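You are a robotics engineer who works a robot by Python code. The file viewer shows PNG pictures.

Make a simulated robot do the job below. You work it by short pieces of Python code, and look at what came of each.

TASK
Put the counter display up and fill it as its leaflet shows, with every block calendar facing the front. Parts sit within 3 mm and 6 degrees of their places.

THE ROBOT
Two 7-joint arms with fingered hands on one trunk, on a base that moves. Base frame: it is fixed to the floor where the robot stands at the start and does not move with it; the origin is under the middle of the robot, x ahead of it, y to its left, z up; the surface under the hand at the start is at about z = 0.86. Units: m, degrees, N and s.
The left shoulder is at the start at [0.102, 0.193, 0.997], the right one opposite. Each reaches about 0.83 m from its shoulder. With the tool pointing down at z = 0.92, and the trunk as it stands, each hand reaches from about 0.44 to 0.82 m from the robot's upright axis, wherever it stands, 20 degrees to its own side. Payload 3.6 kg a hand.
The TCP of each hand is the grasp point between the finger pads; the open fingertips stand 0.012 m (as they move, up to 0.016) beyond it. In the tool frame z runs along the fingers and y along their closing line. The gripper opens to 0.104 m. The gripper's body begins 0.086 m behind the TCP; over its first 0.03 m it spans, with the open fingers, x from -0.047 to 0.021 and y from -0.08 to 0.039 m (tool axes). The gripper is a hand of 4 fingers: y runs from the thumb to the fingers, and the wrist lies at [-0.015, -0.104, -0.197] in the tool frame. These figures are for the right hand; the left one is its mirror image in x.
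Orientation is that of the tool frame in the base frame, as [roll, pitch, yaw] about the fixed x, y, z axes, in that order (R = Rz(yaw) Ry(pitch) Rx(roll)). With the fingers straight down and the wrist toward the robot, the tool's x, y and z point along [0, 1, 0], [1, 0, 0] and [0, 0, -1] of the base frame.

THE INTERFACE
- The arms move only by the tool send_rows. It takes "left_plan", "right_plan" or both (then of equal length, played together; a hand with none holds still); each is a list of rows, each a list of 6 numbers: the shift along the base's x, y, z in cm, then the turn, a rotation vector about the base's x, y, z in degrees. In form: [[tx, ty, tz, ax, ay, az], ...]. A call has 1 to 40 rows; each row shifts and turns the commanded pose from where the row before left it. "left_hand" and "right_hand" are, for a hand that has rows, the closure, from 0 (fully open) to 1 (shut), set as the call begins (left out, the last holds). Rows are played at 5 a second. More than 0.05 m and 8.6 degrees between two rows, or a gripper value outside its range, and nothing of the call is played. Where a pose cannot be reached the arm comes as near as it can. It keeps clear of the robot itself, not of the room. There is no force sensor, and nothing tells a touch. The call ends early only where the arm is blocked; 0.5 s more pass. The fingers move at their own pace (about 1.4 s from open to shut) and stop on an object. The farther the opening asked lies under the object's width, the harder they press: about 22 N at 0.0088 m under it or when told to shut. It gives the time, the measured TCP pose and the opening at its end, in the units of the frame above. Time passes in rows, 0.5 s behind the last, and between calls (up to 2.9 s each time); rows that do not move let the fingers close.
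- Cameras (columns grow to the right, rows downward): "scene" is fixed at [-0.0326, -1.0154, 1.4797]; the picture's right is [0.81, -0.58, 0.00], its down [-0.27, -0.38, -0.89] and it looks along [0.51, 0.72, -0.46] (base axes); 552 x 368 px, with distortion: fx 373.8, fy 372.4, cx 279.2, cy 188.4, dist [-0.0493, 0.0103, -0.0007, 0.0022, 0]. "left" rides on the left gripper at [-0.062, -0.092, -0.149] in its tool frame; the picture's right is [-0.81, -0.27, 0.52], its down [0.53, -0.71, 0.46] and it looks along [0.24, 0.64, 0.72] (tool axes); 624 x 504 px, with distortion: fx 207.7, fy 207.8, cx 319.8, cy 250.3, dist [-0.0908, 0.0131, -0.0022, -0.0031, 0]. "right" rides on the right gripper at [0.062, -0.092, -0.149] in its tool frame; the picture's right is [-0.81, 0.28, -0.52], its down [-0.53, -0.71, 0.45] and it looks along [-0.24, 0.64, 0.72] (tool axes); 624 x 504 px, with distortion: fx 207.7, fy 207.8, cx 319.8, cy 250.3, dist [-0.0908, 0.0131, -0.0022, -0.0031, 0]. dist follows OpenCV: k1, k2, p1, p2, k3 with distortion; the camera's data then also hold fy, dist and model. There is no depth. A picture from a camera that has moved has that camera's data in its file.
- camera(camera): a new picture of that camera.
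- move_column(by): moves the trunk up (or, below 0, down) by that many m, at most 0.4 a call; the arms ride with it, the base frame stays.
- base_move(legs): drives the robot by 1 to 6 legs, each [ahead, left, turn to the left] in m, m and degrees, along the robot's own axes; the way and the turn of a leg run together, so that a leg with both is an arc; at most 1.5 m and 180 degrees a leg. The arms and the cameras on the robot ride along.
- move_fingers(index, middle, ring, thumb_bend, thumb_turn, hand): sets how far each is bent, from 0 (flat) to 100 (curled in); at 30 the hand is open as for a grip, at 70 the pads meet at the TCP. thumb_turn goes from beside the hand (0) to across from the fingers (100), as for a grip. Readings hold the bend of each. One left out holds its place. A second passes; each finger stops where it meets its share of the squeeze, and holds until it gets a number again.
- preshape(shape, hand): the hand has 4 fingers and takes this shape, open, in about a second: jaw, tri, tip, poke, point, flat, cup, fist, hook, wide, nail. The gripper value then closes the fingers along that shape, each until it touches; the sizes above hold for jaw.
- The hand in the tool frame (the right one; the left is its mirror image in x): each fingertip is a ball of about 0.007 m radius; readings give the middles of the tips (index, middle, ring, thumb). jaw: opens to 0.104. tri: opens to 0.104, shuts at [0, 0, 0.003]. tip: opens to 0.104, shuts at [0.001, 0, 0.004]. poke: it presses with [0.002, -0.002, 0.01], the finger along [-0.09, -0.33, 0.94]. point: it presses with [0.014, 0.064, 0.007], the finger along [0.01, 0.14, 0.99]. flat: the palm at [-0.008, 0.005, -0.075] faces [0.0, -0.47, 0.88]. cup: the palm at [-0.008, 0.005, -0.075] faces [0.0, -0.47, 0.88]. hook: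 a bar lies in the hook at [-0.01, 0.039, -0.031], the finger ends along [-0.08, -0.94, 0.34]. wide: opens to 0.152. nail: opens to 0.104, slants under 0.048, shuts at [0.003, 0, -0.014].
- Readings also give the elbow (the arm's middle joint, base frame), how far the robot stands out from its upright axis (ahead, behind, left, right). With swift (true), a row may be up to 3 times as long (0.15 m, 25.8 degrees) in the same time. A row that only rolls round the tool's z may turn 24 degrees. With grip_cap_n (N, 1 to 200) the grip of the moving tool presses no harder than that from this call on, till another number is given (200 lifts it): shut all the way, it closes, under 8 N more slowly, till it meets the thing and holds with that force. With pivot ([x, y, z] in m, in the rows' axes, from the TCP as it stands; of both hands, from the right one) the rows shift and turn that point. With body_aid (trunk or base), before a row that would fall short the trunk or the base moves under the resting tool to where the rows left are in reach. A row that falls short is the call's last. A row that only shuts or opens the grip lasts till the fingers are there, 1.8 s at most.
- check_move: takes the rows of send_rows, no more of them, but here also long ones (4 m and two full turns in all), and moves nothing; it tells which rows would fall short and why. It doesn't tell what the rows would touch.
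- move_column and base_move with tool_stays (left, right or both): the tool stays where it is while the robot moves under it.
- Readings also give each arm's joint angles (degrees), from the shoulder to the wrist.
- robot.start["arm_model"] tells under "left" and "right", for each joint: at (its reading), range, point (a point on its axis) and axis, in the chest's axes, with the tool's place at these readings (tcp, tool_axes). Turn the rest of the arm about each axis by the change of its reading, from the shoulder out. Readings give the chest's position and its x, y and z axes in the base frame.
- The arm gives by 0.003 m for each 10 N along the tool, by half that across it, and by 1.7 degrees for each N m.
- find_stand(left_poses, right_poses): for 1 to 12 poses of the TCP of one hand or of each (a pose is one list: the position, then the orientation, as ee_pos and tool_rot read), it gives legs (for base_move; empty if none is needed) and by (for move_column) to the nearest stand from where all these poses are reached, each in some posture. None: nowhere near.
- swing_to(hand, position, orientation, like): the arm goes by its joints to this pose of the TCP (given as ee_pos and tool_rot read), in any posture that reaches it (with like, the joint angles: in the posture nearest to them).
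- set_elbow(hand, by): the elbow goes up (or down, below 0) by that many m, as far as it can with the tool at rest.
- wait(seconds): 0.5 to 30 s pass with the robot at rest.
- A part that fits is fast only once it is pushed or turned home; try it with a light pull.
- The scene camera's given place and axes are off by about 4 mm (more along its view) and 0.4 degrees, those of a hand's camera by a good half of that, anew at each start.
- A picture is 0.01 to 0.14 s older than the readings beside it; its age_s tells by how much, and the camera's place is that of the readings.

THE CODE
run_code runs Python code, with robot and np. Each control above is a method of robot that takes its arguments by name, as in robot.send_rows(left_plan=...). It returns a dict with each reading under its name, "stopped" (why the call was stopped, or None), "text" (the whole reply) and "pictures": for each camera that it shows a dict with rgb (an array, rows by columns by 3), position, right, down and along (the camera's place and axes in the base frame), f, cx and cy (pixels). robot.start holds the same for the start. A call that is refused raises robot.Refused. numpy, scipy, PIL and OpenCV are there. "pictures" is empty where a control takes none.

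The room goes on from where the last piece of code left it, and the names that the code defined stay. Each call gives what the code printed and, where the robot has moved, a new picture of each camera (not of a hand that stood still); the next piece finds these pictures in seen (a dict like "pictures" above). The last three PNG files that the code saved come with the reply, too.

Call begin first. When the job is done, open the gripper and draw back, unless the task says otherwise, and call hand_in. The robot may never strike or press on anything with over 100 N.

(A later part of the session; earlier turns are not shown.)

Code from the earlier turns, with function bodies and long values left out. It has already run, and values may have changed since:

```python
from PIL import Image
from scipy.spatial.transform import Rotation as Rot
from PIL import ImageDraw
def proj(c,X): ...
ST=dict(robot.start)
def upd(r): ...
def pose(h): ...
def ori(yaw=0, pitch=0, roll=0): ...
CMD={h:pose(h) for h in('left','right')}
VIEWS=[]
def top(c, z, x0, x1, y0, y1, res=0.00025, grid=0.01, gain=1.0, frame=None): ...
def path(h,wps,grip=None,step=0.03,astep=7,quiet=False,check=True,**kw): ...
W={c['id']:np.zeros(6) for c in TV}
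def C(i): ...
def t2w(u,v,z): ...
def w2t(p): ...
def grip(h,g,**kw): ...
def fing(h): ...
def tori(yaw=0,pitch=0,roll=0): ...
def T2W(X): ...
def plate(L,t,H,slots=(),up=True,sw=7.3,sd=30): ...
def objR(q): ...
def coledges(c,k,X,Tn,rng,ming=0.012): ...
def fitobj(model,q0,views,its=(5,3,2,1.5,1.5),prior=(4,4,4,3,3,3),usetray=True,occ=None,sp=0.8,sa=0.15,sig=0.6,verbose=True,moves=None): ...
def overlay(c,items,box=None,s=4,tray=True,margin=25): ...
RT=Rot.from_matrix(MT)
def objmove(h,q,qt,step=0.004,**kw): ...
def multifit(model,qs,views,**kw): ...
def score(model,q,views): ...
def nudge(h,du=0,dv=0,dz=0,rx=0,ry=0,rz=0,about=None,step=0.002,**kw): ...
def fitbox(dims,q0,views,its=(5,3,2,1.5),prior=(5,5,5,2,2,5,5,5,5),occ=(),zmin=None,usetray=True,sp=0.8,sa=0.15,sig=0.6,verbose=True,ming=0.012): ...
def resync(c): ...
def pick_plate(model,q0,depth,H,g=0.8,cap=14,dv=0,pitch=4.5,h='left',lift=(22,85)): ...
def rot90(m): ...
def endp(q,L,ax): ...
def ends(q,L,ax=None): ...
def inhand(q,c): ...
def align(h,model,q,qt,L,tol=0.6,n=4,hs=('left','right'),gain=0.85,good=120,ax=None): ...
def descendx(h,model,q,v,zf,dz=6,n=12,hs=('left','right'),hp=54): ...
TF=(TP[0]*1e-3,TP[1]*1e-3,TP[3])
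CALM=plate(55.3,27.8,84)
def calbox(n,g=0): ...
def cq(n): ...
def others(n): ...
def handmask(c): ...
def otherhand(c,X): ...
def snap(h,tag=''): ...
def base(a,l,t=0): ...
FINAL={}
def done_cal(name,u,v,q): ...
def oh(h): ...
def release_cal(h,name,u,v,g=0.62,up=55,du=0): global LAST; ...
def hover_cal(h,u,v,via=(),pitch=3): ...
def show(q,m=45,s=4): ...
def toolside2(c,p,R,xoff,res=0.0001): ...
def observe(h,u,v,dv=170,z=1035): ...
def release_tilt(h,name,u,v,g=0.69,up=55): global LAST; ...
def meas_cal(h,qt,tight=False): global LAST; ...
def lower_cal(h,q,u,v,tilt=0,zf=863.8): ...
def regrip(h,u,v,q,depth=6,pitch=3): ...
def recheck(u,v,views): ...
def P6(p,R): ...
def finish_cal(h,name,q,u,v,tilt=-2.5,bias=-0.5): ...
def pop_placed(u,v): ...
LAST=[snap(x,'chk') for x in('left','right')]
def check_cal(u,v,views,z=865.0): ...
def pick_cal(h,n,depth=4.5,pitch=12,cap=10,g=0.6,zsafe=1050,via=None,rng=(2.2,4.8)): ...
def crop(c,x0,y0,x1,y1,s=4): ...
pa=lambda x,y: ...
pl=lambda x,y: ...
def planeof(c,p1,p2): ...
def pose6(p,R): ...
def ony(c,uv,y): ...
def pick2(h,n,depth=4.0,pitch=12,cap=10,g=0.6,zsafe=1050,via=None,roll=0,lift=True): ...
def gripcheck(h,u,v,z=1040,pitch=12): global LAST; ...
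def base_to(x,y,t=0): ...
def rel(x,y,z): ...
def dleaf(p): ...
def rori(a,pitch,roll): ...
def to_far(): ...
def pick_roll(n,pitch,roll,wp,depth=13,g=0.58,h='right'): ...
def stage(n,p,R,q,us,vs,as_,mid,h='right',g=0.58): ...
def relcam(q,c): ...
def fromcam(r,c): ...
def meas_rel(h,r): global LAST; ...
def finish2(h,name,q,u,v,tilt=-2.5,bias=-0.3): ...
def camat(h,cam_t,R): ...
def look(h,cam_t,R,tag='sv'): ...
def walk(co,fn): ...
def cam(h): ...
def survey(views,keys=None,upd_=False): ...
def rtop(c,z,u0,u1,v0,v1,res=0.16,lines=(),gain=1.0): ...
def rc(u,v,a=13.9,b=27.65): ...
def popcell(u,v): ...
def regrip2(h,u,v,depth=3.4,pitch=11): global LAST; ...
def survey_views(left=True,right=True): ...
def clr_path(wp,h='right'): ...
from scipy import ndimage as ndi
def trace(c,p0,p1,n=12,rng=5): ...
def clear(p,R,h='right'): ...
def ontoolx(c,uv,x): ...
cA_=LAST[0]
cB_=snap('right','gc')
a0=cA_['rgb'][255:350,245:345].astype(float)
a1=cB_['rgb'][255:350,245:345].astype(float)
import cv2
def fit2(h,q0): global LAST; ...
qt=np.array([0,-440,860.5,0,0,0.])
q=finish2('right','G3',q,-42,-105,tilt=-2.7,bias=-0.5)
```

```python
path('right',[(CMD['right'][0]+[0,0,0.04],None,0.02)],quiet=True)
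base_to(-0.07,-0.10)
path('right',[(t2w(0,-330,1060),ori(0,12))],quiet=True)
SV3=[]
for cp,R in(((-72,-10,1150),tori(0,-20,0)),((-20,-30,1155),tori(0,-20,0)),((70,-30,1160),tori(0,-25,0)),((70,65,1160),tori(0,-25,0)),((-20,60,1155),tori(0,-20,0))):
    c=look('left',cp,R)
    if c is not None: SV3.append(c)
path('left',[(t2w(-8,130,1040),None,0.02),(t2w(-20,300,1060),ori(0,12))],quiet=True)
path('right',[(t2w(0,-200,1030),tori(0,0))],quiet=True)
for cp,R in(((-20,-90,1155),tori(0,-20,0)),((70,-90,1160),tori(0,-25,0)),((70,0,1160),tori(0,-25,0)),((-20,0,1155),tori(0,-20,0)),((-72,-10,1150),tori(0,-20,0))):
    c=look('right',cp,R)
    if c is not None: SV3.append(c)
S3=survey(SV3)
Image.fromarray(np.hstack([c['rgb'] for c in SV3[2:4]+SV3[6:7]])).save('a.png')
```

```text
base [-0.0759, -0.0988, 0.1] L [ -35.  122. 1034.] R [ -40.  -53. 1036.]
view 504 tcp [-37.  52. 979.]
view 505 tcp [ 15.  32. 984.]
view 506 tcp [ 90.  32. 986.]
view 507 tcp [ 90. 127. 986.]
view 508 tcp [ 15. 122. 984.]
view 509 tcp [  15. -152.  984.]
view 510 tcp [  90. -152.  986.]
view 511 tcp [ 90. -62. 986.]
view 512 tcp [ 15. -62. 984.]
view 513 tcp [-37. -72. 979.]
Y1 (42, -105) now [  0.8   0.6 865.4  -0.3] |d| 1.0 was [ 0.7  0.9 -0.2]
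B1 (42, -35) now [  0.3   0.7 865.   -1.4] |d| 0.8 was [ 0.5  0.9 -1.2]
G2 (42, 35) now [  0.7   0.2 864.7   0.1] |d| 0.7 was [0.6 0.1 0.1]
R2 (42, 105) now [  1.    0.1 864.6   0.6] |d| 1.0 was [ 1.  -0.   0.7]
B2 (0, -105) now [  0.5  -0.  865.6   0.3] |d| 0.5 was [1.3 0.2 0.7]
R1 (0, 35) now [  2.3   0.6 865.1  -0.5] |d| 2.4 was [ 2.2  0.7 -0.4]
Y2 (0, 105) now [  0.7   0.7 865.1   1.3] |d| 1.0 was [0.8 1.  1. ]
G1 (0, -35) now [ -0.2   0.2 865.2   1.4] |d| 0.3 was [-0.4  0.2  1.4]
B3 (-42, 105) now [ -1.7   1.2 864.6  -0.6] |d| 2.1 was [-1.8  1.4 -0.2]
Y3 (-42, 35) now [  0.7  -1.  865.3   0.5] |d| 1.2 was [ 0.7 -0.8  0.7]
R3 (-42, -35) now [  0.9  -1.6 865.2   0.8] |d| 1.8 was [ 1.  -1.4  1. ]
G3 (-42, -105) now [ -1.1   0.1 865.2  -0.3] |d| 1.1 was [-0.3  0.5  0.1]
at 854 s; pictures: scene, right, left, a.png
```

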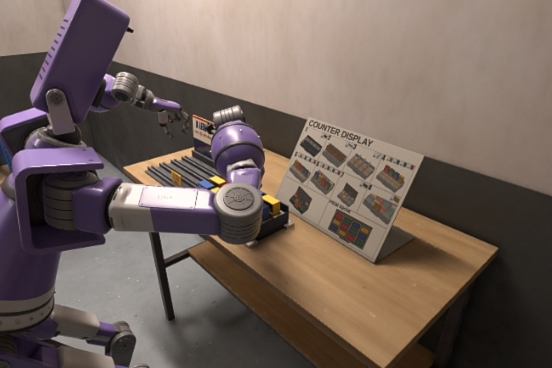

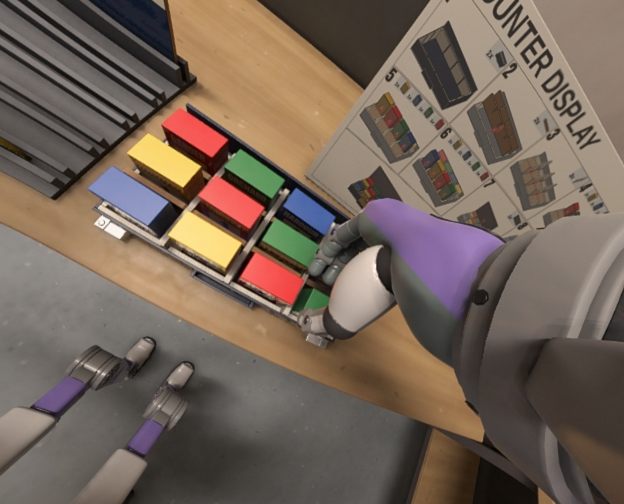

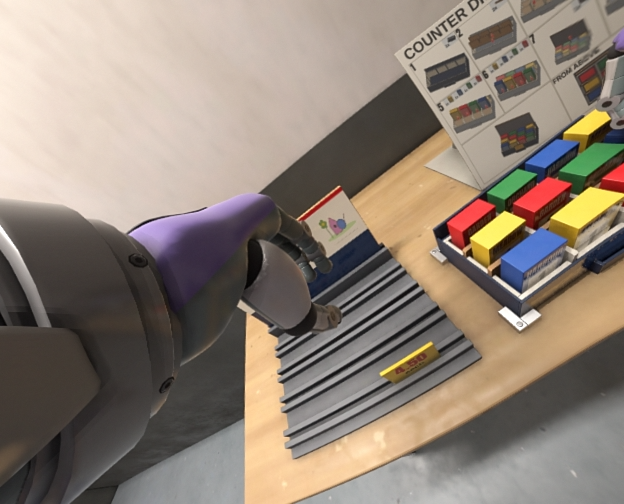

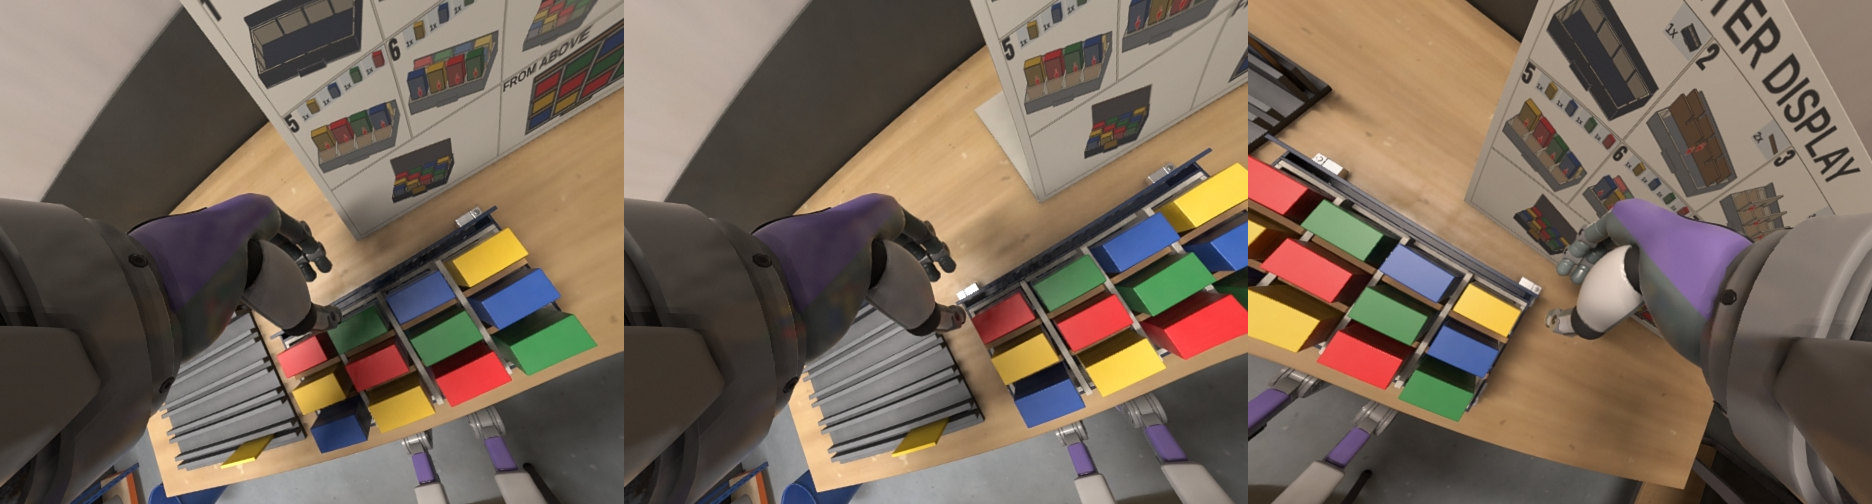

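```python
def rtopg(c,z,u0,u1,v0,v1,res=0.2,gain=1.0,gam=0.6,gu=5,gv=10):
    a=top(C(c),z*1e-3,u0*1e-3,u1*1e-3,v0*1e-3,v1*1e-3,res=res*1e-3,grid=0,gain=gain,frame=TF); a=(255*(a/255.)**gam).astype(np.uint8)
    im=Image.fromarray(a); d=ImageDraw.Draw(im)
    for u in np.arange(np.ceil(u0/gu)*gu,u1,gu):
        y=(u1-u)/res; d.text((2,y-5),'%d'%u,fill=(0,255,0))
        for v in np.arange(np.ceil(v0/gv)*gv,v1,gv): x=(v1-v)/res; d.ellipse([x-.8,y-.8,x+.8,y+.8],fill=(0,255,0))
    for v in np.arange(np.ceil(v0/gv)*gv,v1,gv*2): d.text(((v1-v)/res-8,1),'%d'%v,fill=(0,255,0))
    return np.array(im)
V={c['id']:c for c in SV3}
Image.fromarray(np.vstack([rtopg(V[i],z,52,88,-152,152) for i,z in((506,910.3),(507,910.3),(510,910.3),(511,910.3),(511,932))])).save('a.png')
Image.fromarray(np.vstack([rtopg(V[i],z,-90,-58,-60,60,res=0.125) for i,z in((504,895),(513,895),(505,895))])).save('b.png')
```

```text
at 854 s; pictures: a.png, b.png
```

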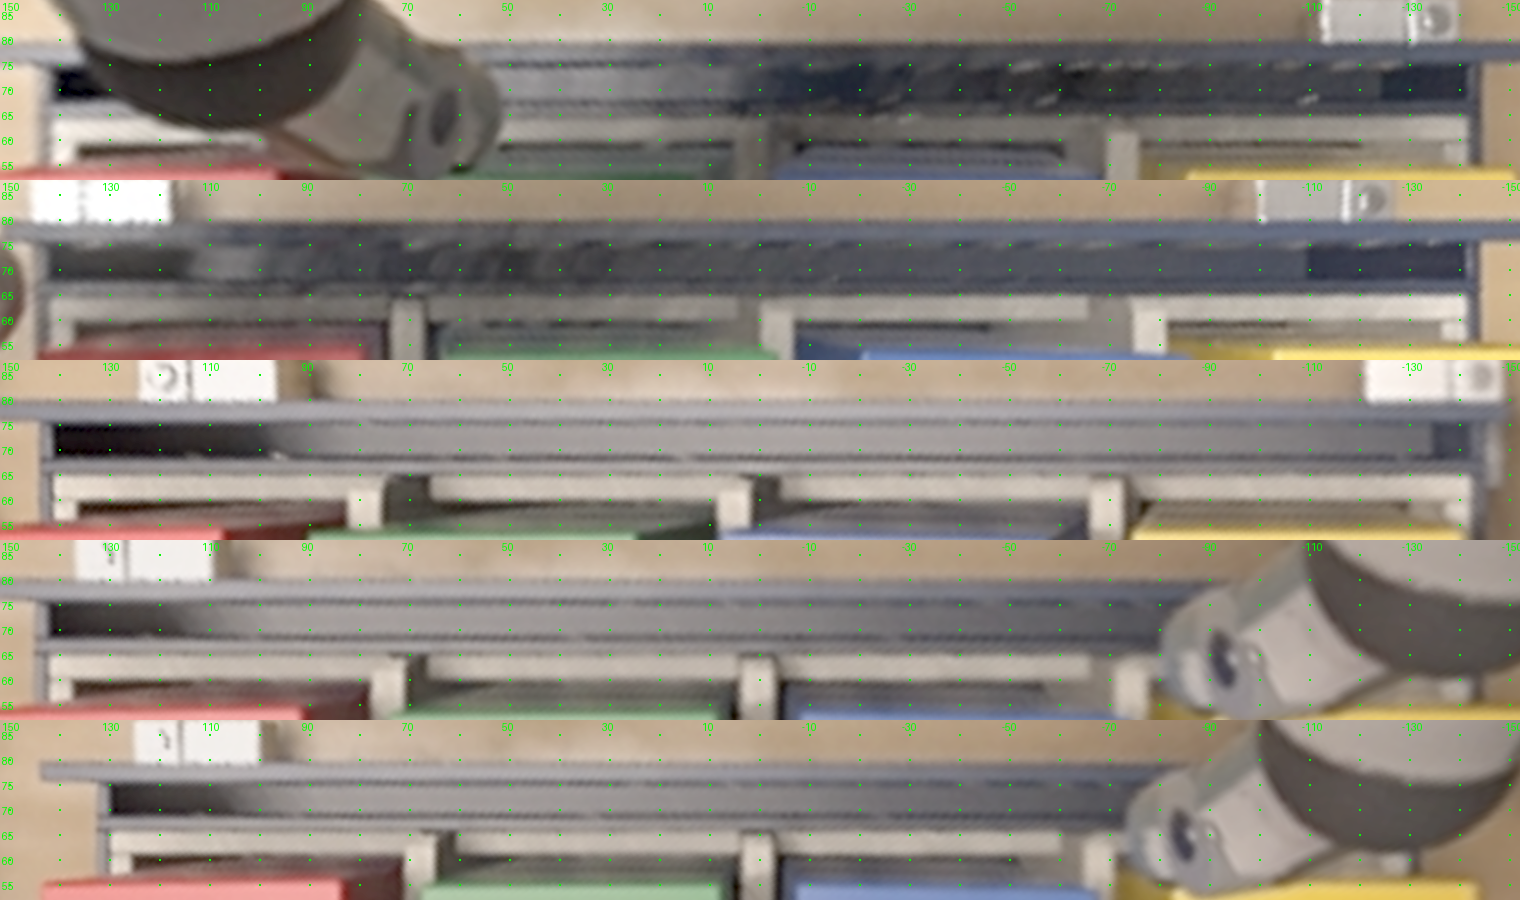

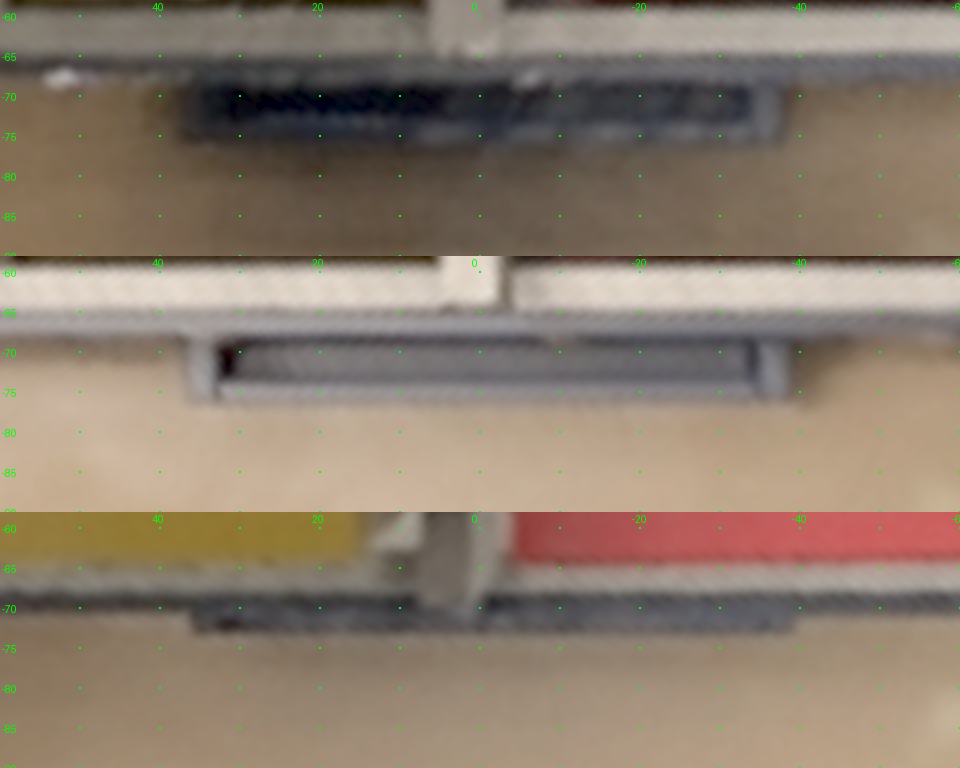

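```python
for (u,v),q in S3.items():
    n,q0=popcell(u,v); q=q.copy(); q[2]=865; done_cal(n,u,v,q)
path('right',[(t2w(-37,-72,1035),None,0.02)],quiet=True); observe('right',0,35,dv=175)
upd(robot.preshape(shape='poke',hand='left')); fing('left'); print(ST['left_gripper_width'])
tipL=np.array(ST['left_fingertips'][0]); RP=tori(0,15)
print([np.round(RT.inv().apply(RP.apply(np.array(t)-tipL))*1e3) for t in ST['left_fingertips']])
def ballto(u,v,z,step=0.01,R=None): path('left',[(t2w(u,v,z)-(R or RP).apply(tipL),R or RP,step)],quiet=True)
ballto(-19.5,35.6,1040,0.03); ballto(-19.5,35.6,975)
```

```text
left poke w 0.0 [69.0, 91.0, 93.0, 100.0, 95.0] [[-0.0032, 0.005, 0.0041], [0.009, -0.003, -0.0455], [0.0247, -0.0061, -0.052], [-0.0102, -0.0004, -0.0387]]
0.0
[array([0., 0., 0.]), array([-21.,  12.,  46.]), array([-25.,  28.,  51.]), array([-16.,  -7.,  40.])]
at 863 s; pictures: scene, right, left
```

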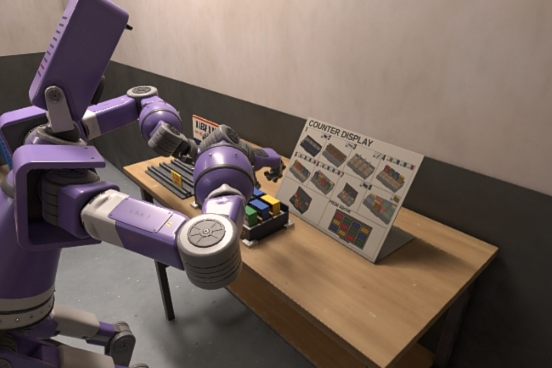

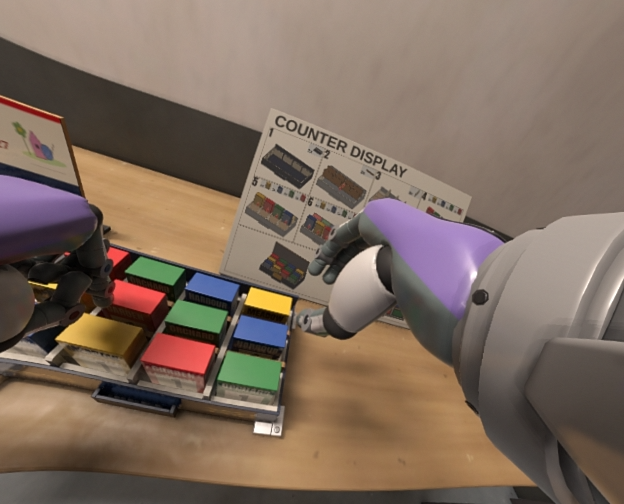

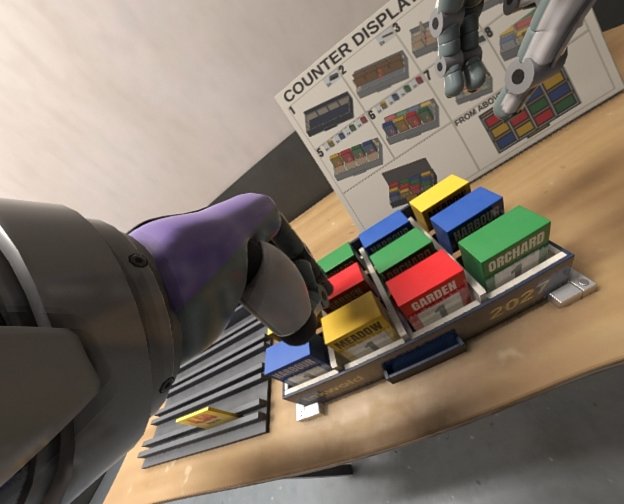

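```python
upd(robot.wait(seconds=0.5)); fing('left')
qR1=FINAL[(0,35)][1].copy(); nR1,_=popcell(0,35)
def seeR(q0,prior=(.3,.3,.3,.05,.05,.5)):
    global LAST
    LAST=[snap(x,'poke') for x in('left','right')]; return fitobj(CALM,q0,LAST,its=(2.5,1.5),prior=prior,verbose=False)
seeR(qR1); resync(LAST[0]); tipL=np.array(ST['left_fingertips'][0]); ball=CMD['left'][0]+CMD['left'][1].apply(tipL); print(np.round(w2t(ball),1))
def ballpic(ball,s=8,m=28):
    ims=[]
    for c in LAST:
        k_=C(c); x,y=proj(k_,ball)[0]; x0,y0=int(x)-m,int(y)-m
        im=Image.fromarray((255*(c['rgb'][y0:y0+2*m,x0:x0+2*m]/255.)**0.6).astype(np.uint8)).resize((2*m*s,2*m*s),Image.BICUBIC); d=ImageDraw.Draw(im)
        n_=ball-k_['position']; n_/=np.linalg.norm(n_); e1=np.cross(n_,[0,0,1.]); e1/=np.linalg.norm(e1); e2=np.cross(n_,e1)
        for a in np.arange(0,6.28,0.2):
            px,py=(proj(k_,ball+0.007*(np.cos(a)*e1+np.sin(a)*e2))[0]-[x0,y0]+0.5)*s; d.ellipse([px-1.5,py-1.5,px+1.5,py+1.5],fill=(0,255,0))
        ims.append(np.array(im))
    Image.fromarray(np.hstack(ims)).save('a.png')
ballpic(ball)
```

```text
left poke w 0.0 [71.0, 93.0, 95.0, 100.0, 100.0] [[-0.0034, 0.0001, 0.0031], [0.0091, -0.004, -0.0466], [0.0255, -0.007, -0.0544], [-0.0061, -0.0027, -0.0412]]
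[-24.8  36.  975. ]
at 863 s; pictures: scene, a.png
```

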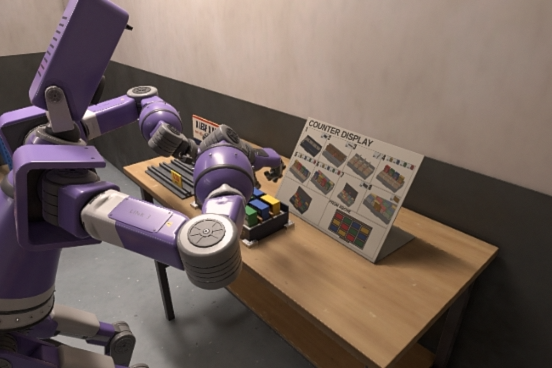

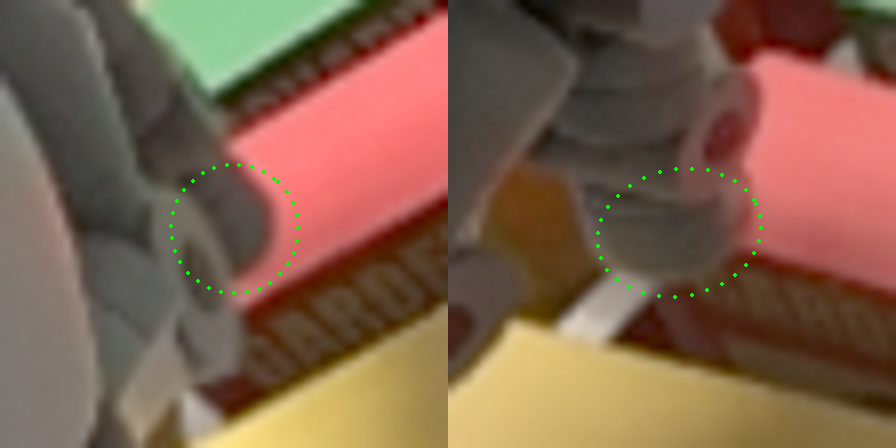

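```python
tipL=np.array([-0.0028,0.0002,0.0033])
def topc(q): return q[:3]+objR(q)@[0,0,84]
def ballpos(): c=LAST[0]; w=W[c['id']]; return w2t(c['tcp']+w[:3]*1e-3+(Rot.from_rotvec(w[3:],degrees=True)*c['Rt']).apply(tipL))
def seetilt(d):
    th=np.degrees(d/84); q0=qR1+[0,0,14*np.radians(th),0,th,0]
    q=seeR(q0,prior=(1,1,0.5,0.2,1.5,1.5)); t=topc(q)-topc(qR1); print('ball',np.round(ballpos(),1),'top moved',np.round(t,2),'q',np.round(q,1),'score',round(score(CALM,q,LAST))); return t[0]
ballto(-19.5,35.6,960,0.005); seeR(qR1); resync(LAST[0]); print(np.round(ballpos(),1))
ballto(-19.5,35.6,951,0.003); d=seetilt(0)
for i in range(6):
    nudge('left',du=1.0 if d<1.6 else 0.5,step=0.001); d=seetilt(max(d,0)+0.5)
    if d>2.7: break
ballpic(T2W(ballpos()),s=6,m=45)
```

```text
[-20.4  34.5 962.2]
ball [-19.2  36.2 950.4] top moved [0.62 0.27 0.13] q [  2.5  35.9 865.1  -0.1   0.3   0.2] score 47
ball [-17.   35.9 950.8] top moved [1.44 0.36 0.15] q [  2.5  35.9 865.2  -0.1   0.9   0.1] score 49
ball [-18.6  37.5 950.7] top moved [3.04 0.18 0.45] q [  2.8  35.8 865.5  -0.1   1.7  -0. ] score 46
at 867 s; pictures: scene, left, a.png
```

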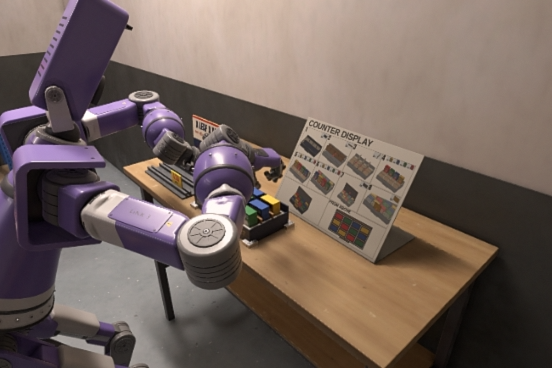

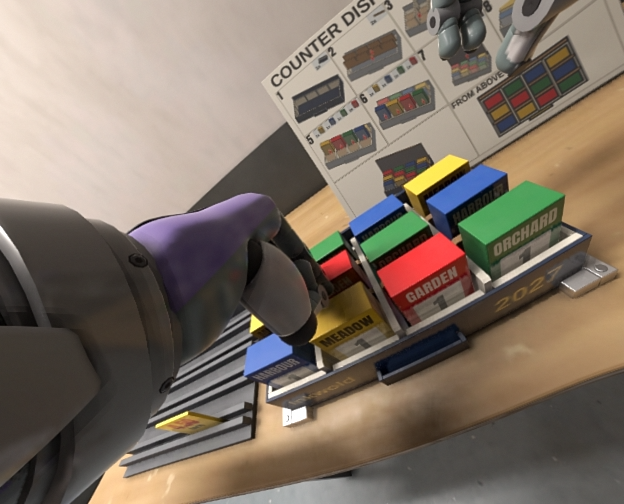

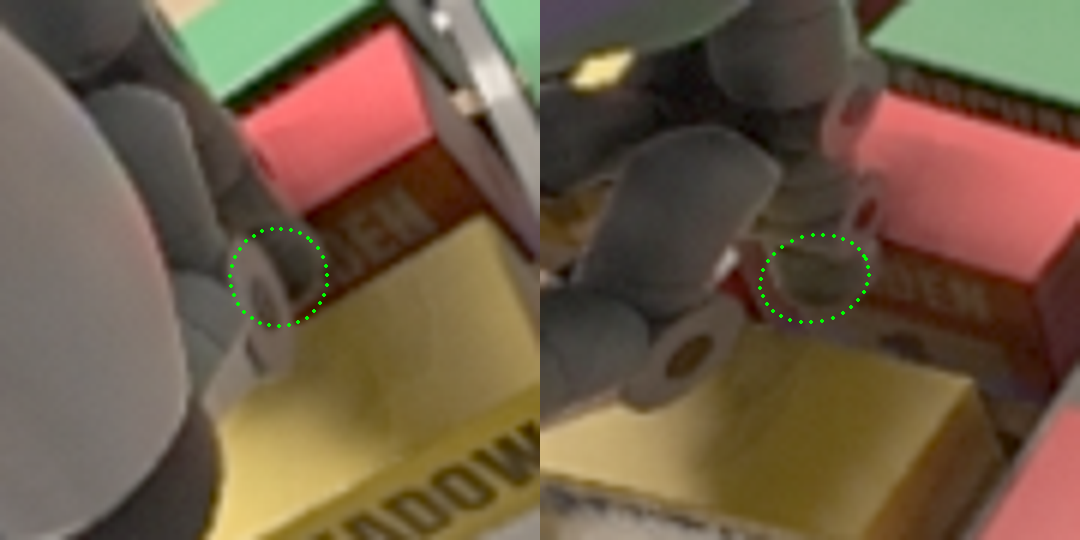

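```python
PK=[c for c in VIEWS if c['tag']=='poke' and c['hand']=='right']; K0=C(PK[0])
def edge_u(c,u0,z,vr=(11,21),w=5,sgn=0):
    us=np.arange(u0-w,u0+w,0.1); vs=np.linspace(*vr,15); X=np.array([[u,v,z] for u in us for v in vs]); uv=proj(K0,T2W(X))
    g=ndi.gaussian_filter(c['rgb'][...,0].astype(float),0.5); pr=ndi.map_coordinates(g,uv[:,::-1].T,order=3).reshape(len(us),-1).mean(1)
    d=np.gradient(pr)*sgn; d=np.clip(d-0.4*d.max(),0,None); return (us*d).sum()/d.sum()
def report(c,d):
    th=max(d,0)/84; return edge_u(c,-11.6+d,949+27.8*th,sgn=1),edge_u(c,16.2+d,949,sgn=-1)
for c,d in zip(PK,(0,0,0.3,1.2,2.8)): print(c['id'],np.round(report(c,d),2),np.round(c['tcp']*1e3,1))
```

```text
515 [-11.35  16.47] [ 457.6 -267.4 1034.5]
517 [-11.21  16.47] [ 457.6 -267.3 1034.6]
519 [-10.75  16.79] [ 457.6 -267.4 1034.6]
521 [-9.97 17.7 ] [ 457.6 -267.4 1034.6]
523 [-8.57 19.24] [ 457.6 -267.3 1034.6]
at 867 s; pictures: none, as the robot has not moved
```

```python
E0=np.array([-11.3,16.47])
def disp(d):
    c=snap('right','poke'); e=np.array(report(c,d))-E0; print('  disp',np.round(e,2)); return e.mean()
def push_to(target,d):
    for i in range(14):
        if d>=target-0.15: break
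        nudge('left',du=float(np.clip((target-d)*0.6,0.3,1.2)),step=0.001); d=disp(d+0.4)
    return d
d=push_to(3.6,2.78)
nudge('left',du=-4.5,dz=1.5,step=0.0007); d=disp(-0.5)
```

```text
disp [3.59 3.6 ]
  disp [0.18 0.05]
at 869 s; pictures: scene, left
```

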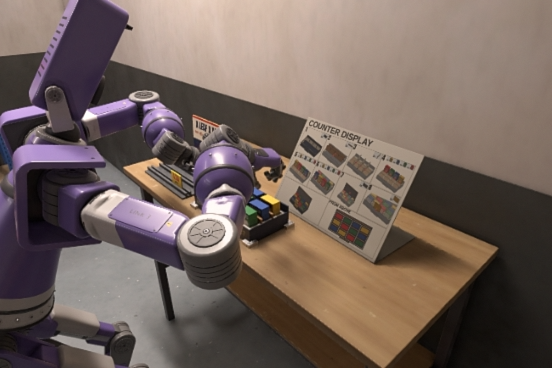

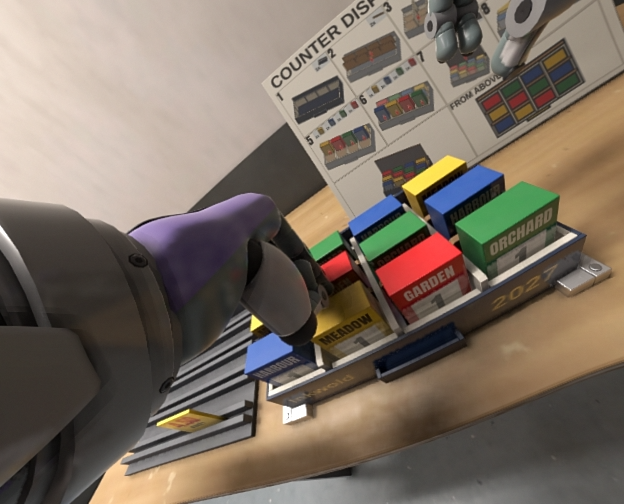

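```python
nudge('left',dz=8,step=0.002); d=disp(-0.5); print(np.round(w2t(CMD['left'][0]+CMD['left'][1].apply(tipL)),1))
```

```text
disp [0.2  0.06]
[-21.5  35.6 960.5]
at 871 s; pictures: scene, left
```

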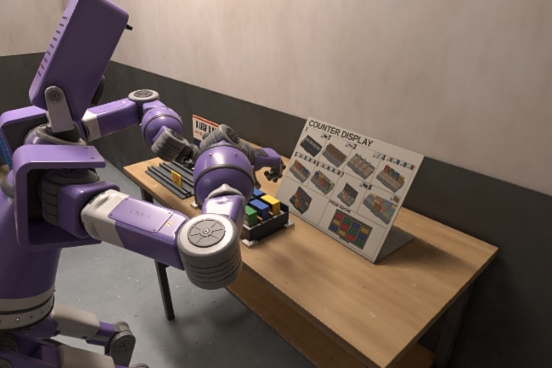

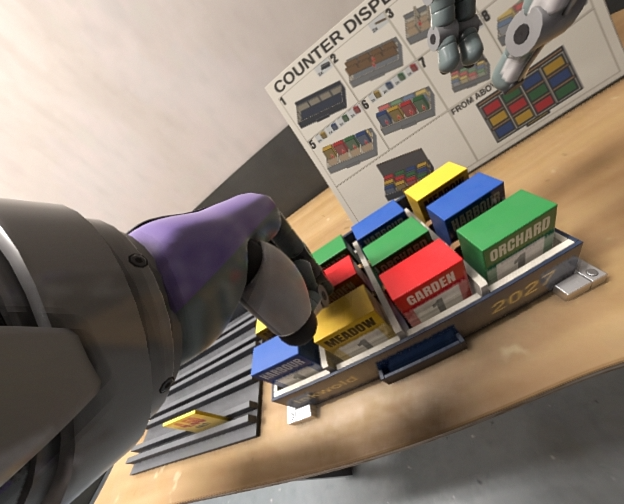

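```python
def lever(target,d0):
    nudge('left',du=1.5,dz=-9.5,step=0.002); d=disp(d0+0.3)
    d=push_to(target,d)
    nudge('left',du=-4.5,dz=1.5,step=0.0007); nudge('left',du=-1,dz=8,step=0.002); d=disp(d0-1); print(np.round(w2t(CMD['left'][0]+CMD['left'][1].apply(tipL)),1)); return d
d=lever(4.4,0.1)
```

```text
disp [0.99 0.76]
  disp [1.79 1.64]
  disp [3.5  3.38]
  disp [2.19 2.41]
  disp [4.43 4.36]
left at [ 0.4216 -0.0919  0.9524] [165.1, -0.2, 96.3] err mm [ 2.4  0.4 -3.2] deg [ 0.2  0.1 -0.3] w 0.0 j [123  23 -99 126  39 -99 108]
  disp [0.64 0.47]
[-21.3  35.6 960.5]
at 878 s; pictures: scene
```

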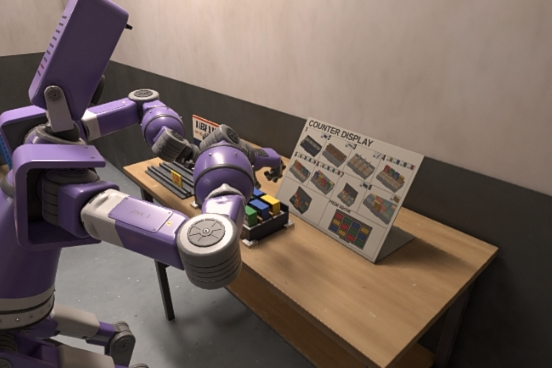

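```python
path('left',[(t2w(-10,125,1010),tori(0,0),0.015)],quiet=True)
Vx=[snap('left','sv'),snap('right','sv')]
c=look('left',(-5,45,1160),tori(0,-20,0)); Vx.append(c)
q=fitobj(CALM,qR1,Vx,its=(2.5,1.5,1.5),prior=(4,4,1,0.05,0.05,5))
Image.fromarray(np.vstack([rtop(c,949,-62,62,-5,75,lines=rc(-42,35)+rc(0,35)+rc(42,35))]).copy()).save('a.png')
Image.fromarray(np.vstack([rtopg(c,924.5,-32,32,-5,75,res=0.1,gam=0.8)])).save('b.png')
```

```text
view 535 tcp [ 30. 107. 989.]
q [  2.42  35.79 865.65  -0.01  -0.    -0.21] sd [0.23 0.28 0.5  0.05 0.05 0.29] [(533, 76, 43, [0.5, -0.6, 0.3, -0.0, -0.0, 0.0]), (534, 60, 44, [0.0, 0.2, -0.4, -0.1, -0.0, 0.1]), (535, 38, 5, [0.4, 0.6, 0.2, 0.0, -0.0, -0.0])] cost/n 0.07
at 881 s; pictures: scene, left, a.png, b.png
```

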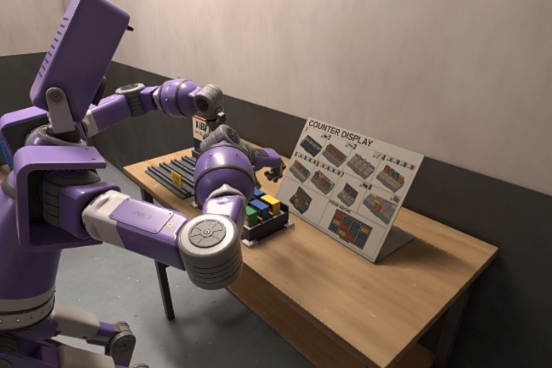

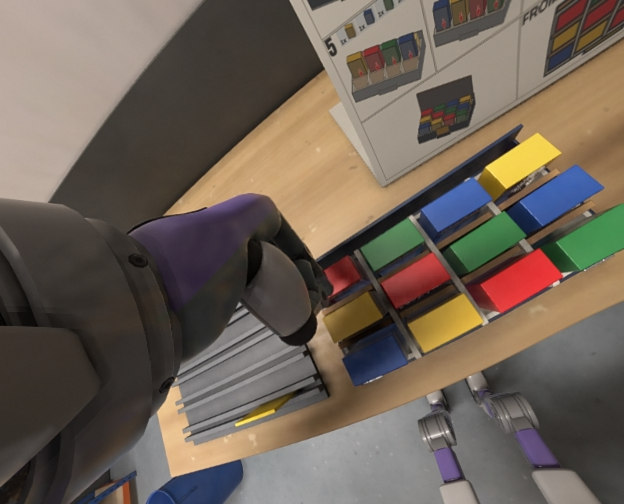

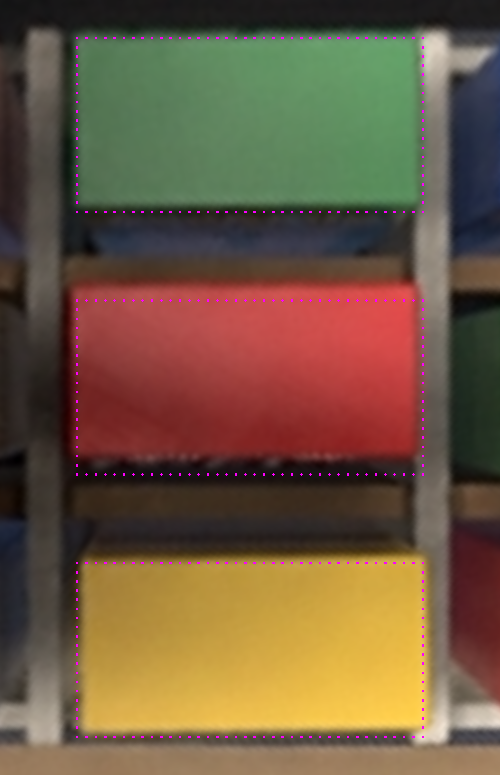

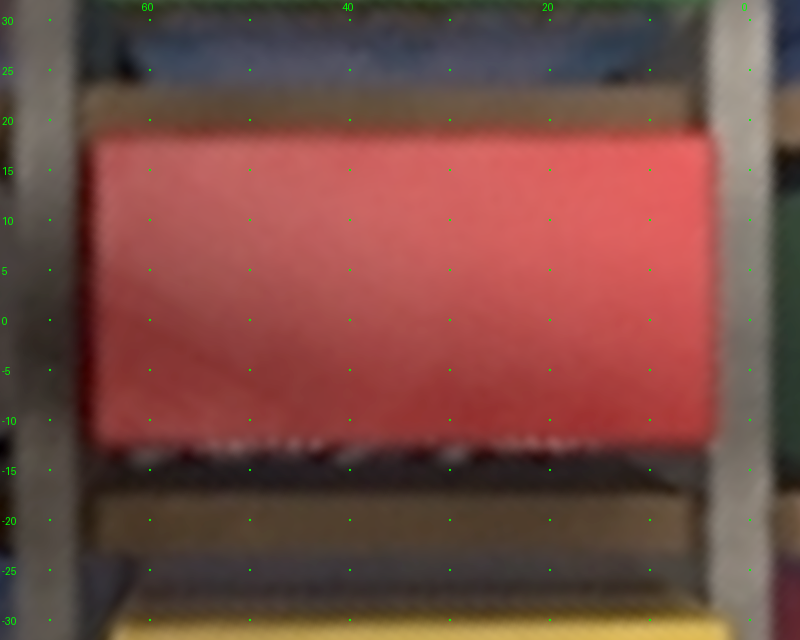

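```python
ballto(-20.5,35.8,985,0.02); ballto(-20.5,35.8,962,0.006); print(np.round(w2t(pose('left')[0]+pose('left')[1].apply(tipL)),1))
d=disp(0.5)
ballto(-20.5,35.8,950.5,0.003); print(np.round(w2t(pose('left')[0]+pose('left')[1].apply(tipL)),1)); d=disp(0.5); fing('left')
def idx(b,d):
    upd(robot.move_fingers(index=float(b),hand='left')); print('bend',round(b,2),ST['left_bend'][0],ST['left_fingertips'][0],end=''); return disp(d)
b=71
for i in range(3):
    b-=0.7; d=idx(b,d+0.5)
    if d>3: break
```

```text
[-19.1  35.5 958.9]
  disp [0.28 0.2 ]
left at [ 0.4199 -0.0917  0.9491] [165.2, 0.1, 96.3] err mm [ 0.9  0.4 -4.5] deg [-0.1  0.2 -0.3] w 0.0 j [ 126   23 -101  126   40  -98  110]
[-19.6  36.1 946. ]
  disp [1.01 0.85]
left poke w 0.0 [71.0, 93.0, 95.0, 100.0, 100.0] [[-0.0035, -0.0002, 0.003], [0.0091, -0.004, -0.0466], [0.0255, -0.007, -0.0544], [-0.0062, -0.0025, -0.0413]]
bend 70.3 69.0 [-0.0057, 0.0026, 0.0044]  disp [4.42 4.26]
at 886 s; pictures: scene, left
```

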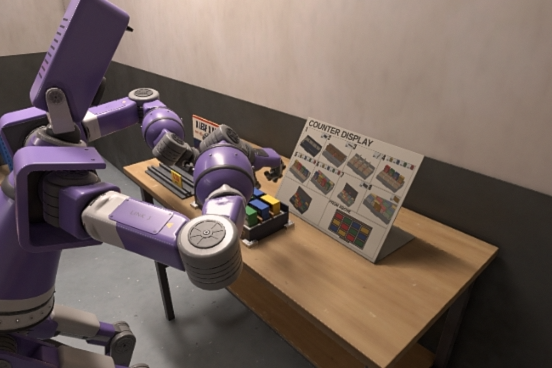

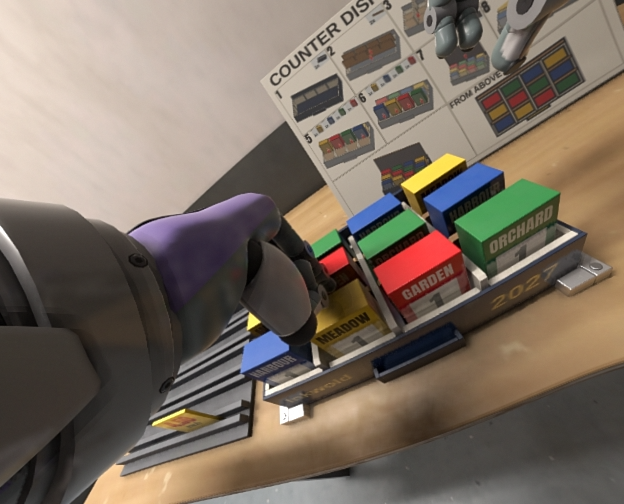

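```python
for i in range(6):
    b-=0.3; d=idx(b,d+0.3)
    if d>5.25: break
bmax=b
for bb in(b+1.3,b+2.6,b+4.2): d=idx(bb,d-1.7)
b=bb
```

```text
bend 70.0 69.0 [-0.0058, 0.0045, 0.0043]  disp [4.26 4.55]
bend 69.7 69.0 [-0.0058, 0.0045, 0.0043]  disp [4.28 4.58]
bend 69.4 69.0 [-0.0058, 0.0045, 0.0043]  disp [4.28 4.57]
bend 69.1 69.0 [-0.0058, 0.0045, 0.0043]  disp [4.27 4.54]
bend 68.8 69.0 [-0.0043, 0.0039, 0.0036]  disp [4.38 4.63]
bend 68.5 69.0 [-0.0065, 0.0036, 0.0037]  disp [4.37 4.63]
bend 69.8 69.0 [-0.0052, 0.004, 0.0054]  disp [4.99 4.81]
bend 71.1 69.0 [-0.0069, 0.0041, 0.0048]  disp [5.16 4.96]
bend 72.7 68.0 [-0.0069, 0.0041, 0.0048]  disp [5.52 5.19]
at 895 s; pictures: scene
```

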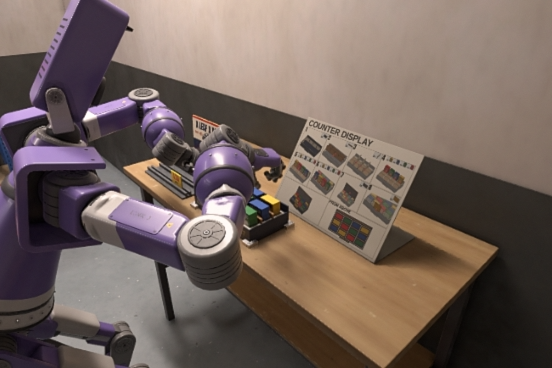

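```python
d=disp(5.2)
nudge('left',du=-5.5,dz=2,step=0.0007); d=disp(0)
nudge('left',du=-0.5,dz=12,step=0.002); d=disp(d); fing('left')
```

```text
disp [5.19 5.18]
  disp [4.47 4.09]
  disp [ 1.24 -0.64]
left fingers w 0.0333 [64.0, 93.0, 95.0, 100.0, 100.0] [[-0.0067, 0.009, 0.0064], [0.0091, -0.004, -0.0466], [0.0255, -0.007, -0.0544], [-0.0062, -0.0025, -0.0413]]
at 899 s; pictures: scene, left
```

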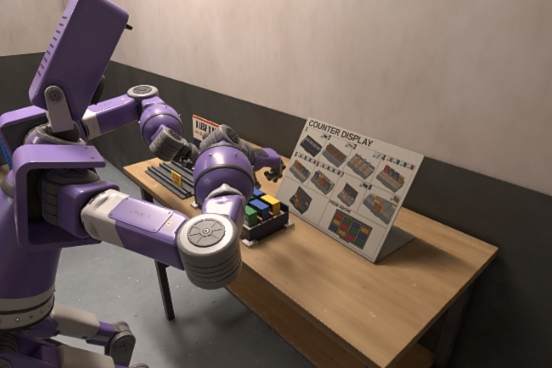

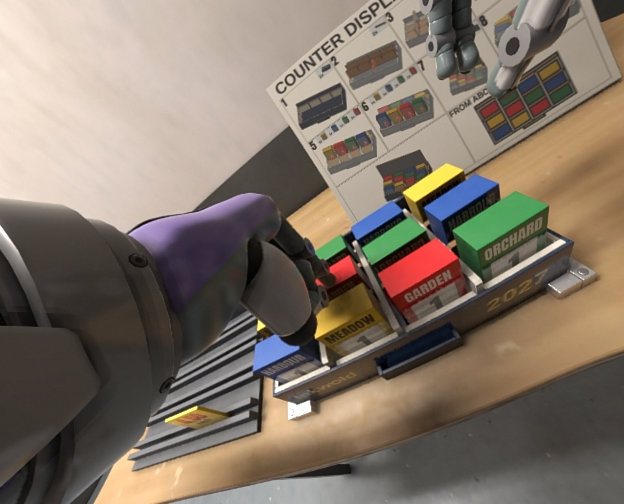

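```python
d=disp(-1)
path('left',[(CMD['left'][0]+[0,0,0.02],None,0.01),(t2w(-10,125,1010),tori(0,0),0.015)],quiet=True)
d=disp(d)
upd(robot.preshape(shape='tri',hand='left')); grip('left',0.69)
Vx=[snap('left','sv'),snap('right','sv')]
c=look('left',(-5,45,1160),tori(0,-20,0)); Vx.append(c)
q=multifit(CALM,[qR1,qR1-[2,0,0,0,0,0]],Vx,its=(2.5,1.5,1.5),prior=(4,4,1,0.05,0.05,5)); done_cal('R1',0,35,np.r_[q[:2],865,0,0,q[5]])
survey(Vx,keys=[(42,35),(-42,35)])
Image.fromarray(np.vstack([rtop(c,949,-62,62,-5,75,lines=rc(-42,35)+rc(0,35)+rc(42,35))]).copy()).save('a.png')
```

```text
disp [-1.68 -1.67]
  disp [-2.16 -1.85]
view 555 tcp [ 30. 107. 989.]
best [ -0.02  35.54 865.89  -0.01  -0.    -0.28] score 141.37
G2 (42, 35) now [  0.1   0.2 865.8   0.4] |d| 0.2 was [0.7 0.2 0.1]
Y3 (-42, 35) now [  0.7  -0.6 865.5   0.5] |d| 0.9 was [ 0.7 -1.   0.5]
at 905 s; pictures: scene, left, a.png
```

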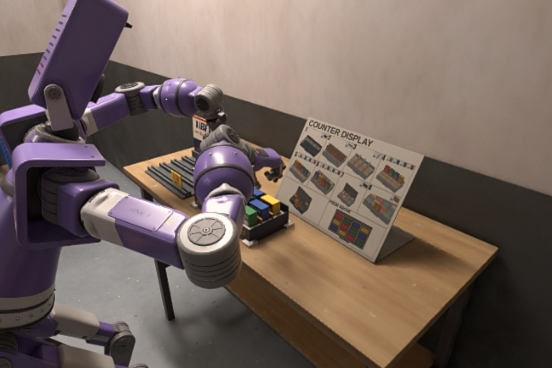

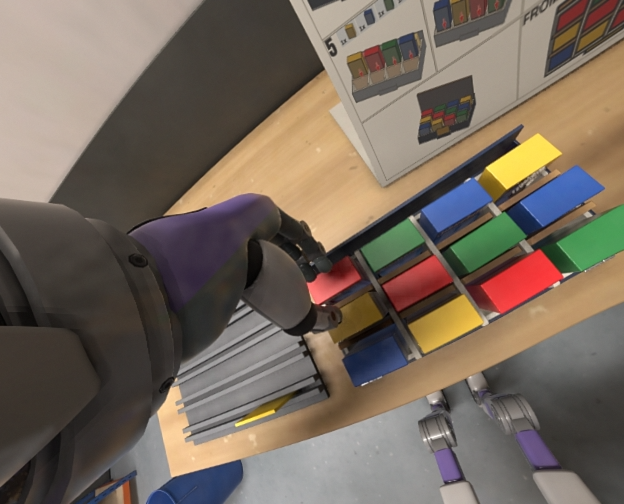

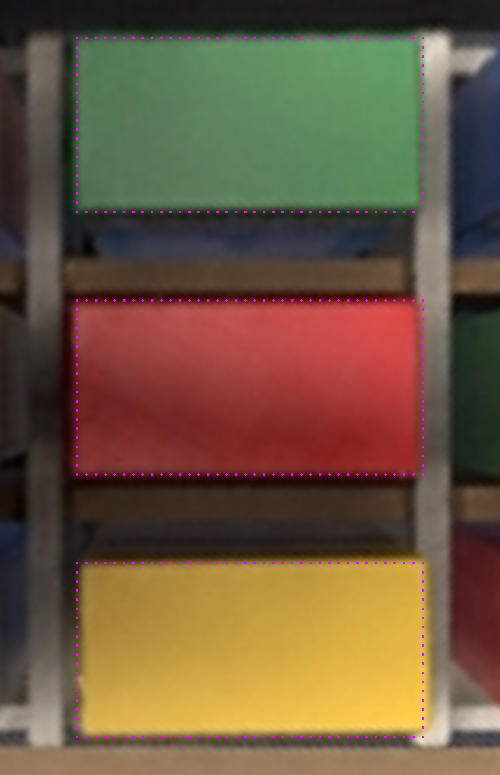

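```python
path('left',[(t2w(10,130,1060),tori(0,8),0.02)],quiet=True)
path('right',[(t2w(0,-120,1075),ori(6,15,15),0.02)],quiet=True)
base_to(-0.05,0.13)
```

```text
base [-0.0465, 0.1283, 0.2] L [  63.  353. 1058.] R [  53.  105. 1075.]
at 910 s; pictures: scene, right, left
```

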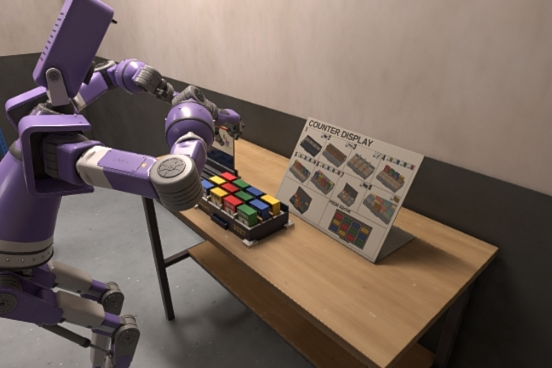

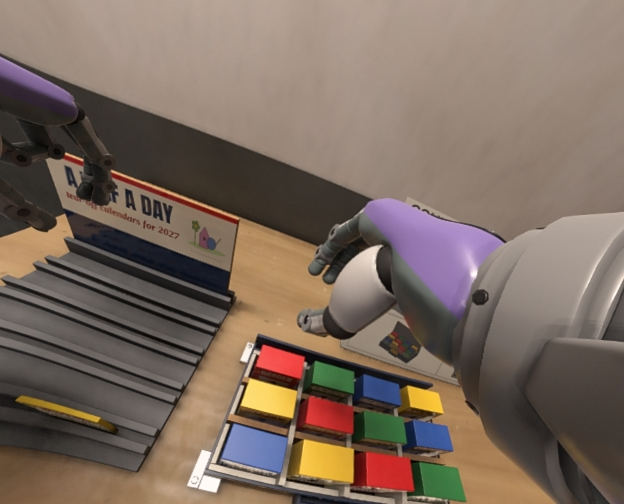

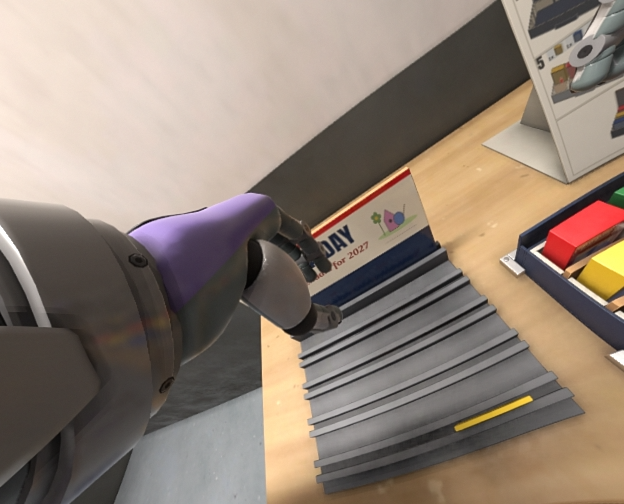

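```python
HV=[snap('left','hd'),snap('right','hd')]
path('left',[(t2w(50,560,1075),tori(0,15),0.03)],quiet=True); HV.append(snap('left','hd')); HV.append(snap('right','hd'))
path('left',[(t2w(140,500,1095),tori(0,0),0.03)],quiet=True); HV.append(snap('left','hd'))
HR=[[[135.5,215,860],[141.6,505,897]],[[149,215,860],[155,505,897]]]
xh=fitbox([5.9,282.4,181],[145.4,360.3,867,0,0,0],HV,prior=(3,3,0.3,0.5,1,1,1,3,2),occ=HR,usetray=False)
Hm=plate(xh[7],xh[6],xh[8])
def sidebyside(ims,name='a.png'):
    im=Image.new('RGB',(sum(i.width for i in ims),max(i.height for i in ims))); x=0
    for i in ims: im.paste(i,(x,0)); x+=i.width
    im.save(name)
sidebyside([overlay(c,[(Hm,xh[:6])],s=3,tray=False,margin=12) for c in(HV[2],HV[3])])
```

```text
x [148.07 360.72 866.95   0.1    0.09   0.27   9.57 280.87 178.75] sd [0.86 0.52 0.3  0.12 0.22 0.13 0.21 0.7  0.74] [(556, 41), (557, 74), (558, 103), (559, 97), (560, 66)] cost/n 0.14
at 913 s; pictures: scene, left, a.png
```

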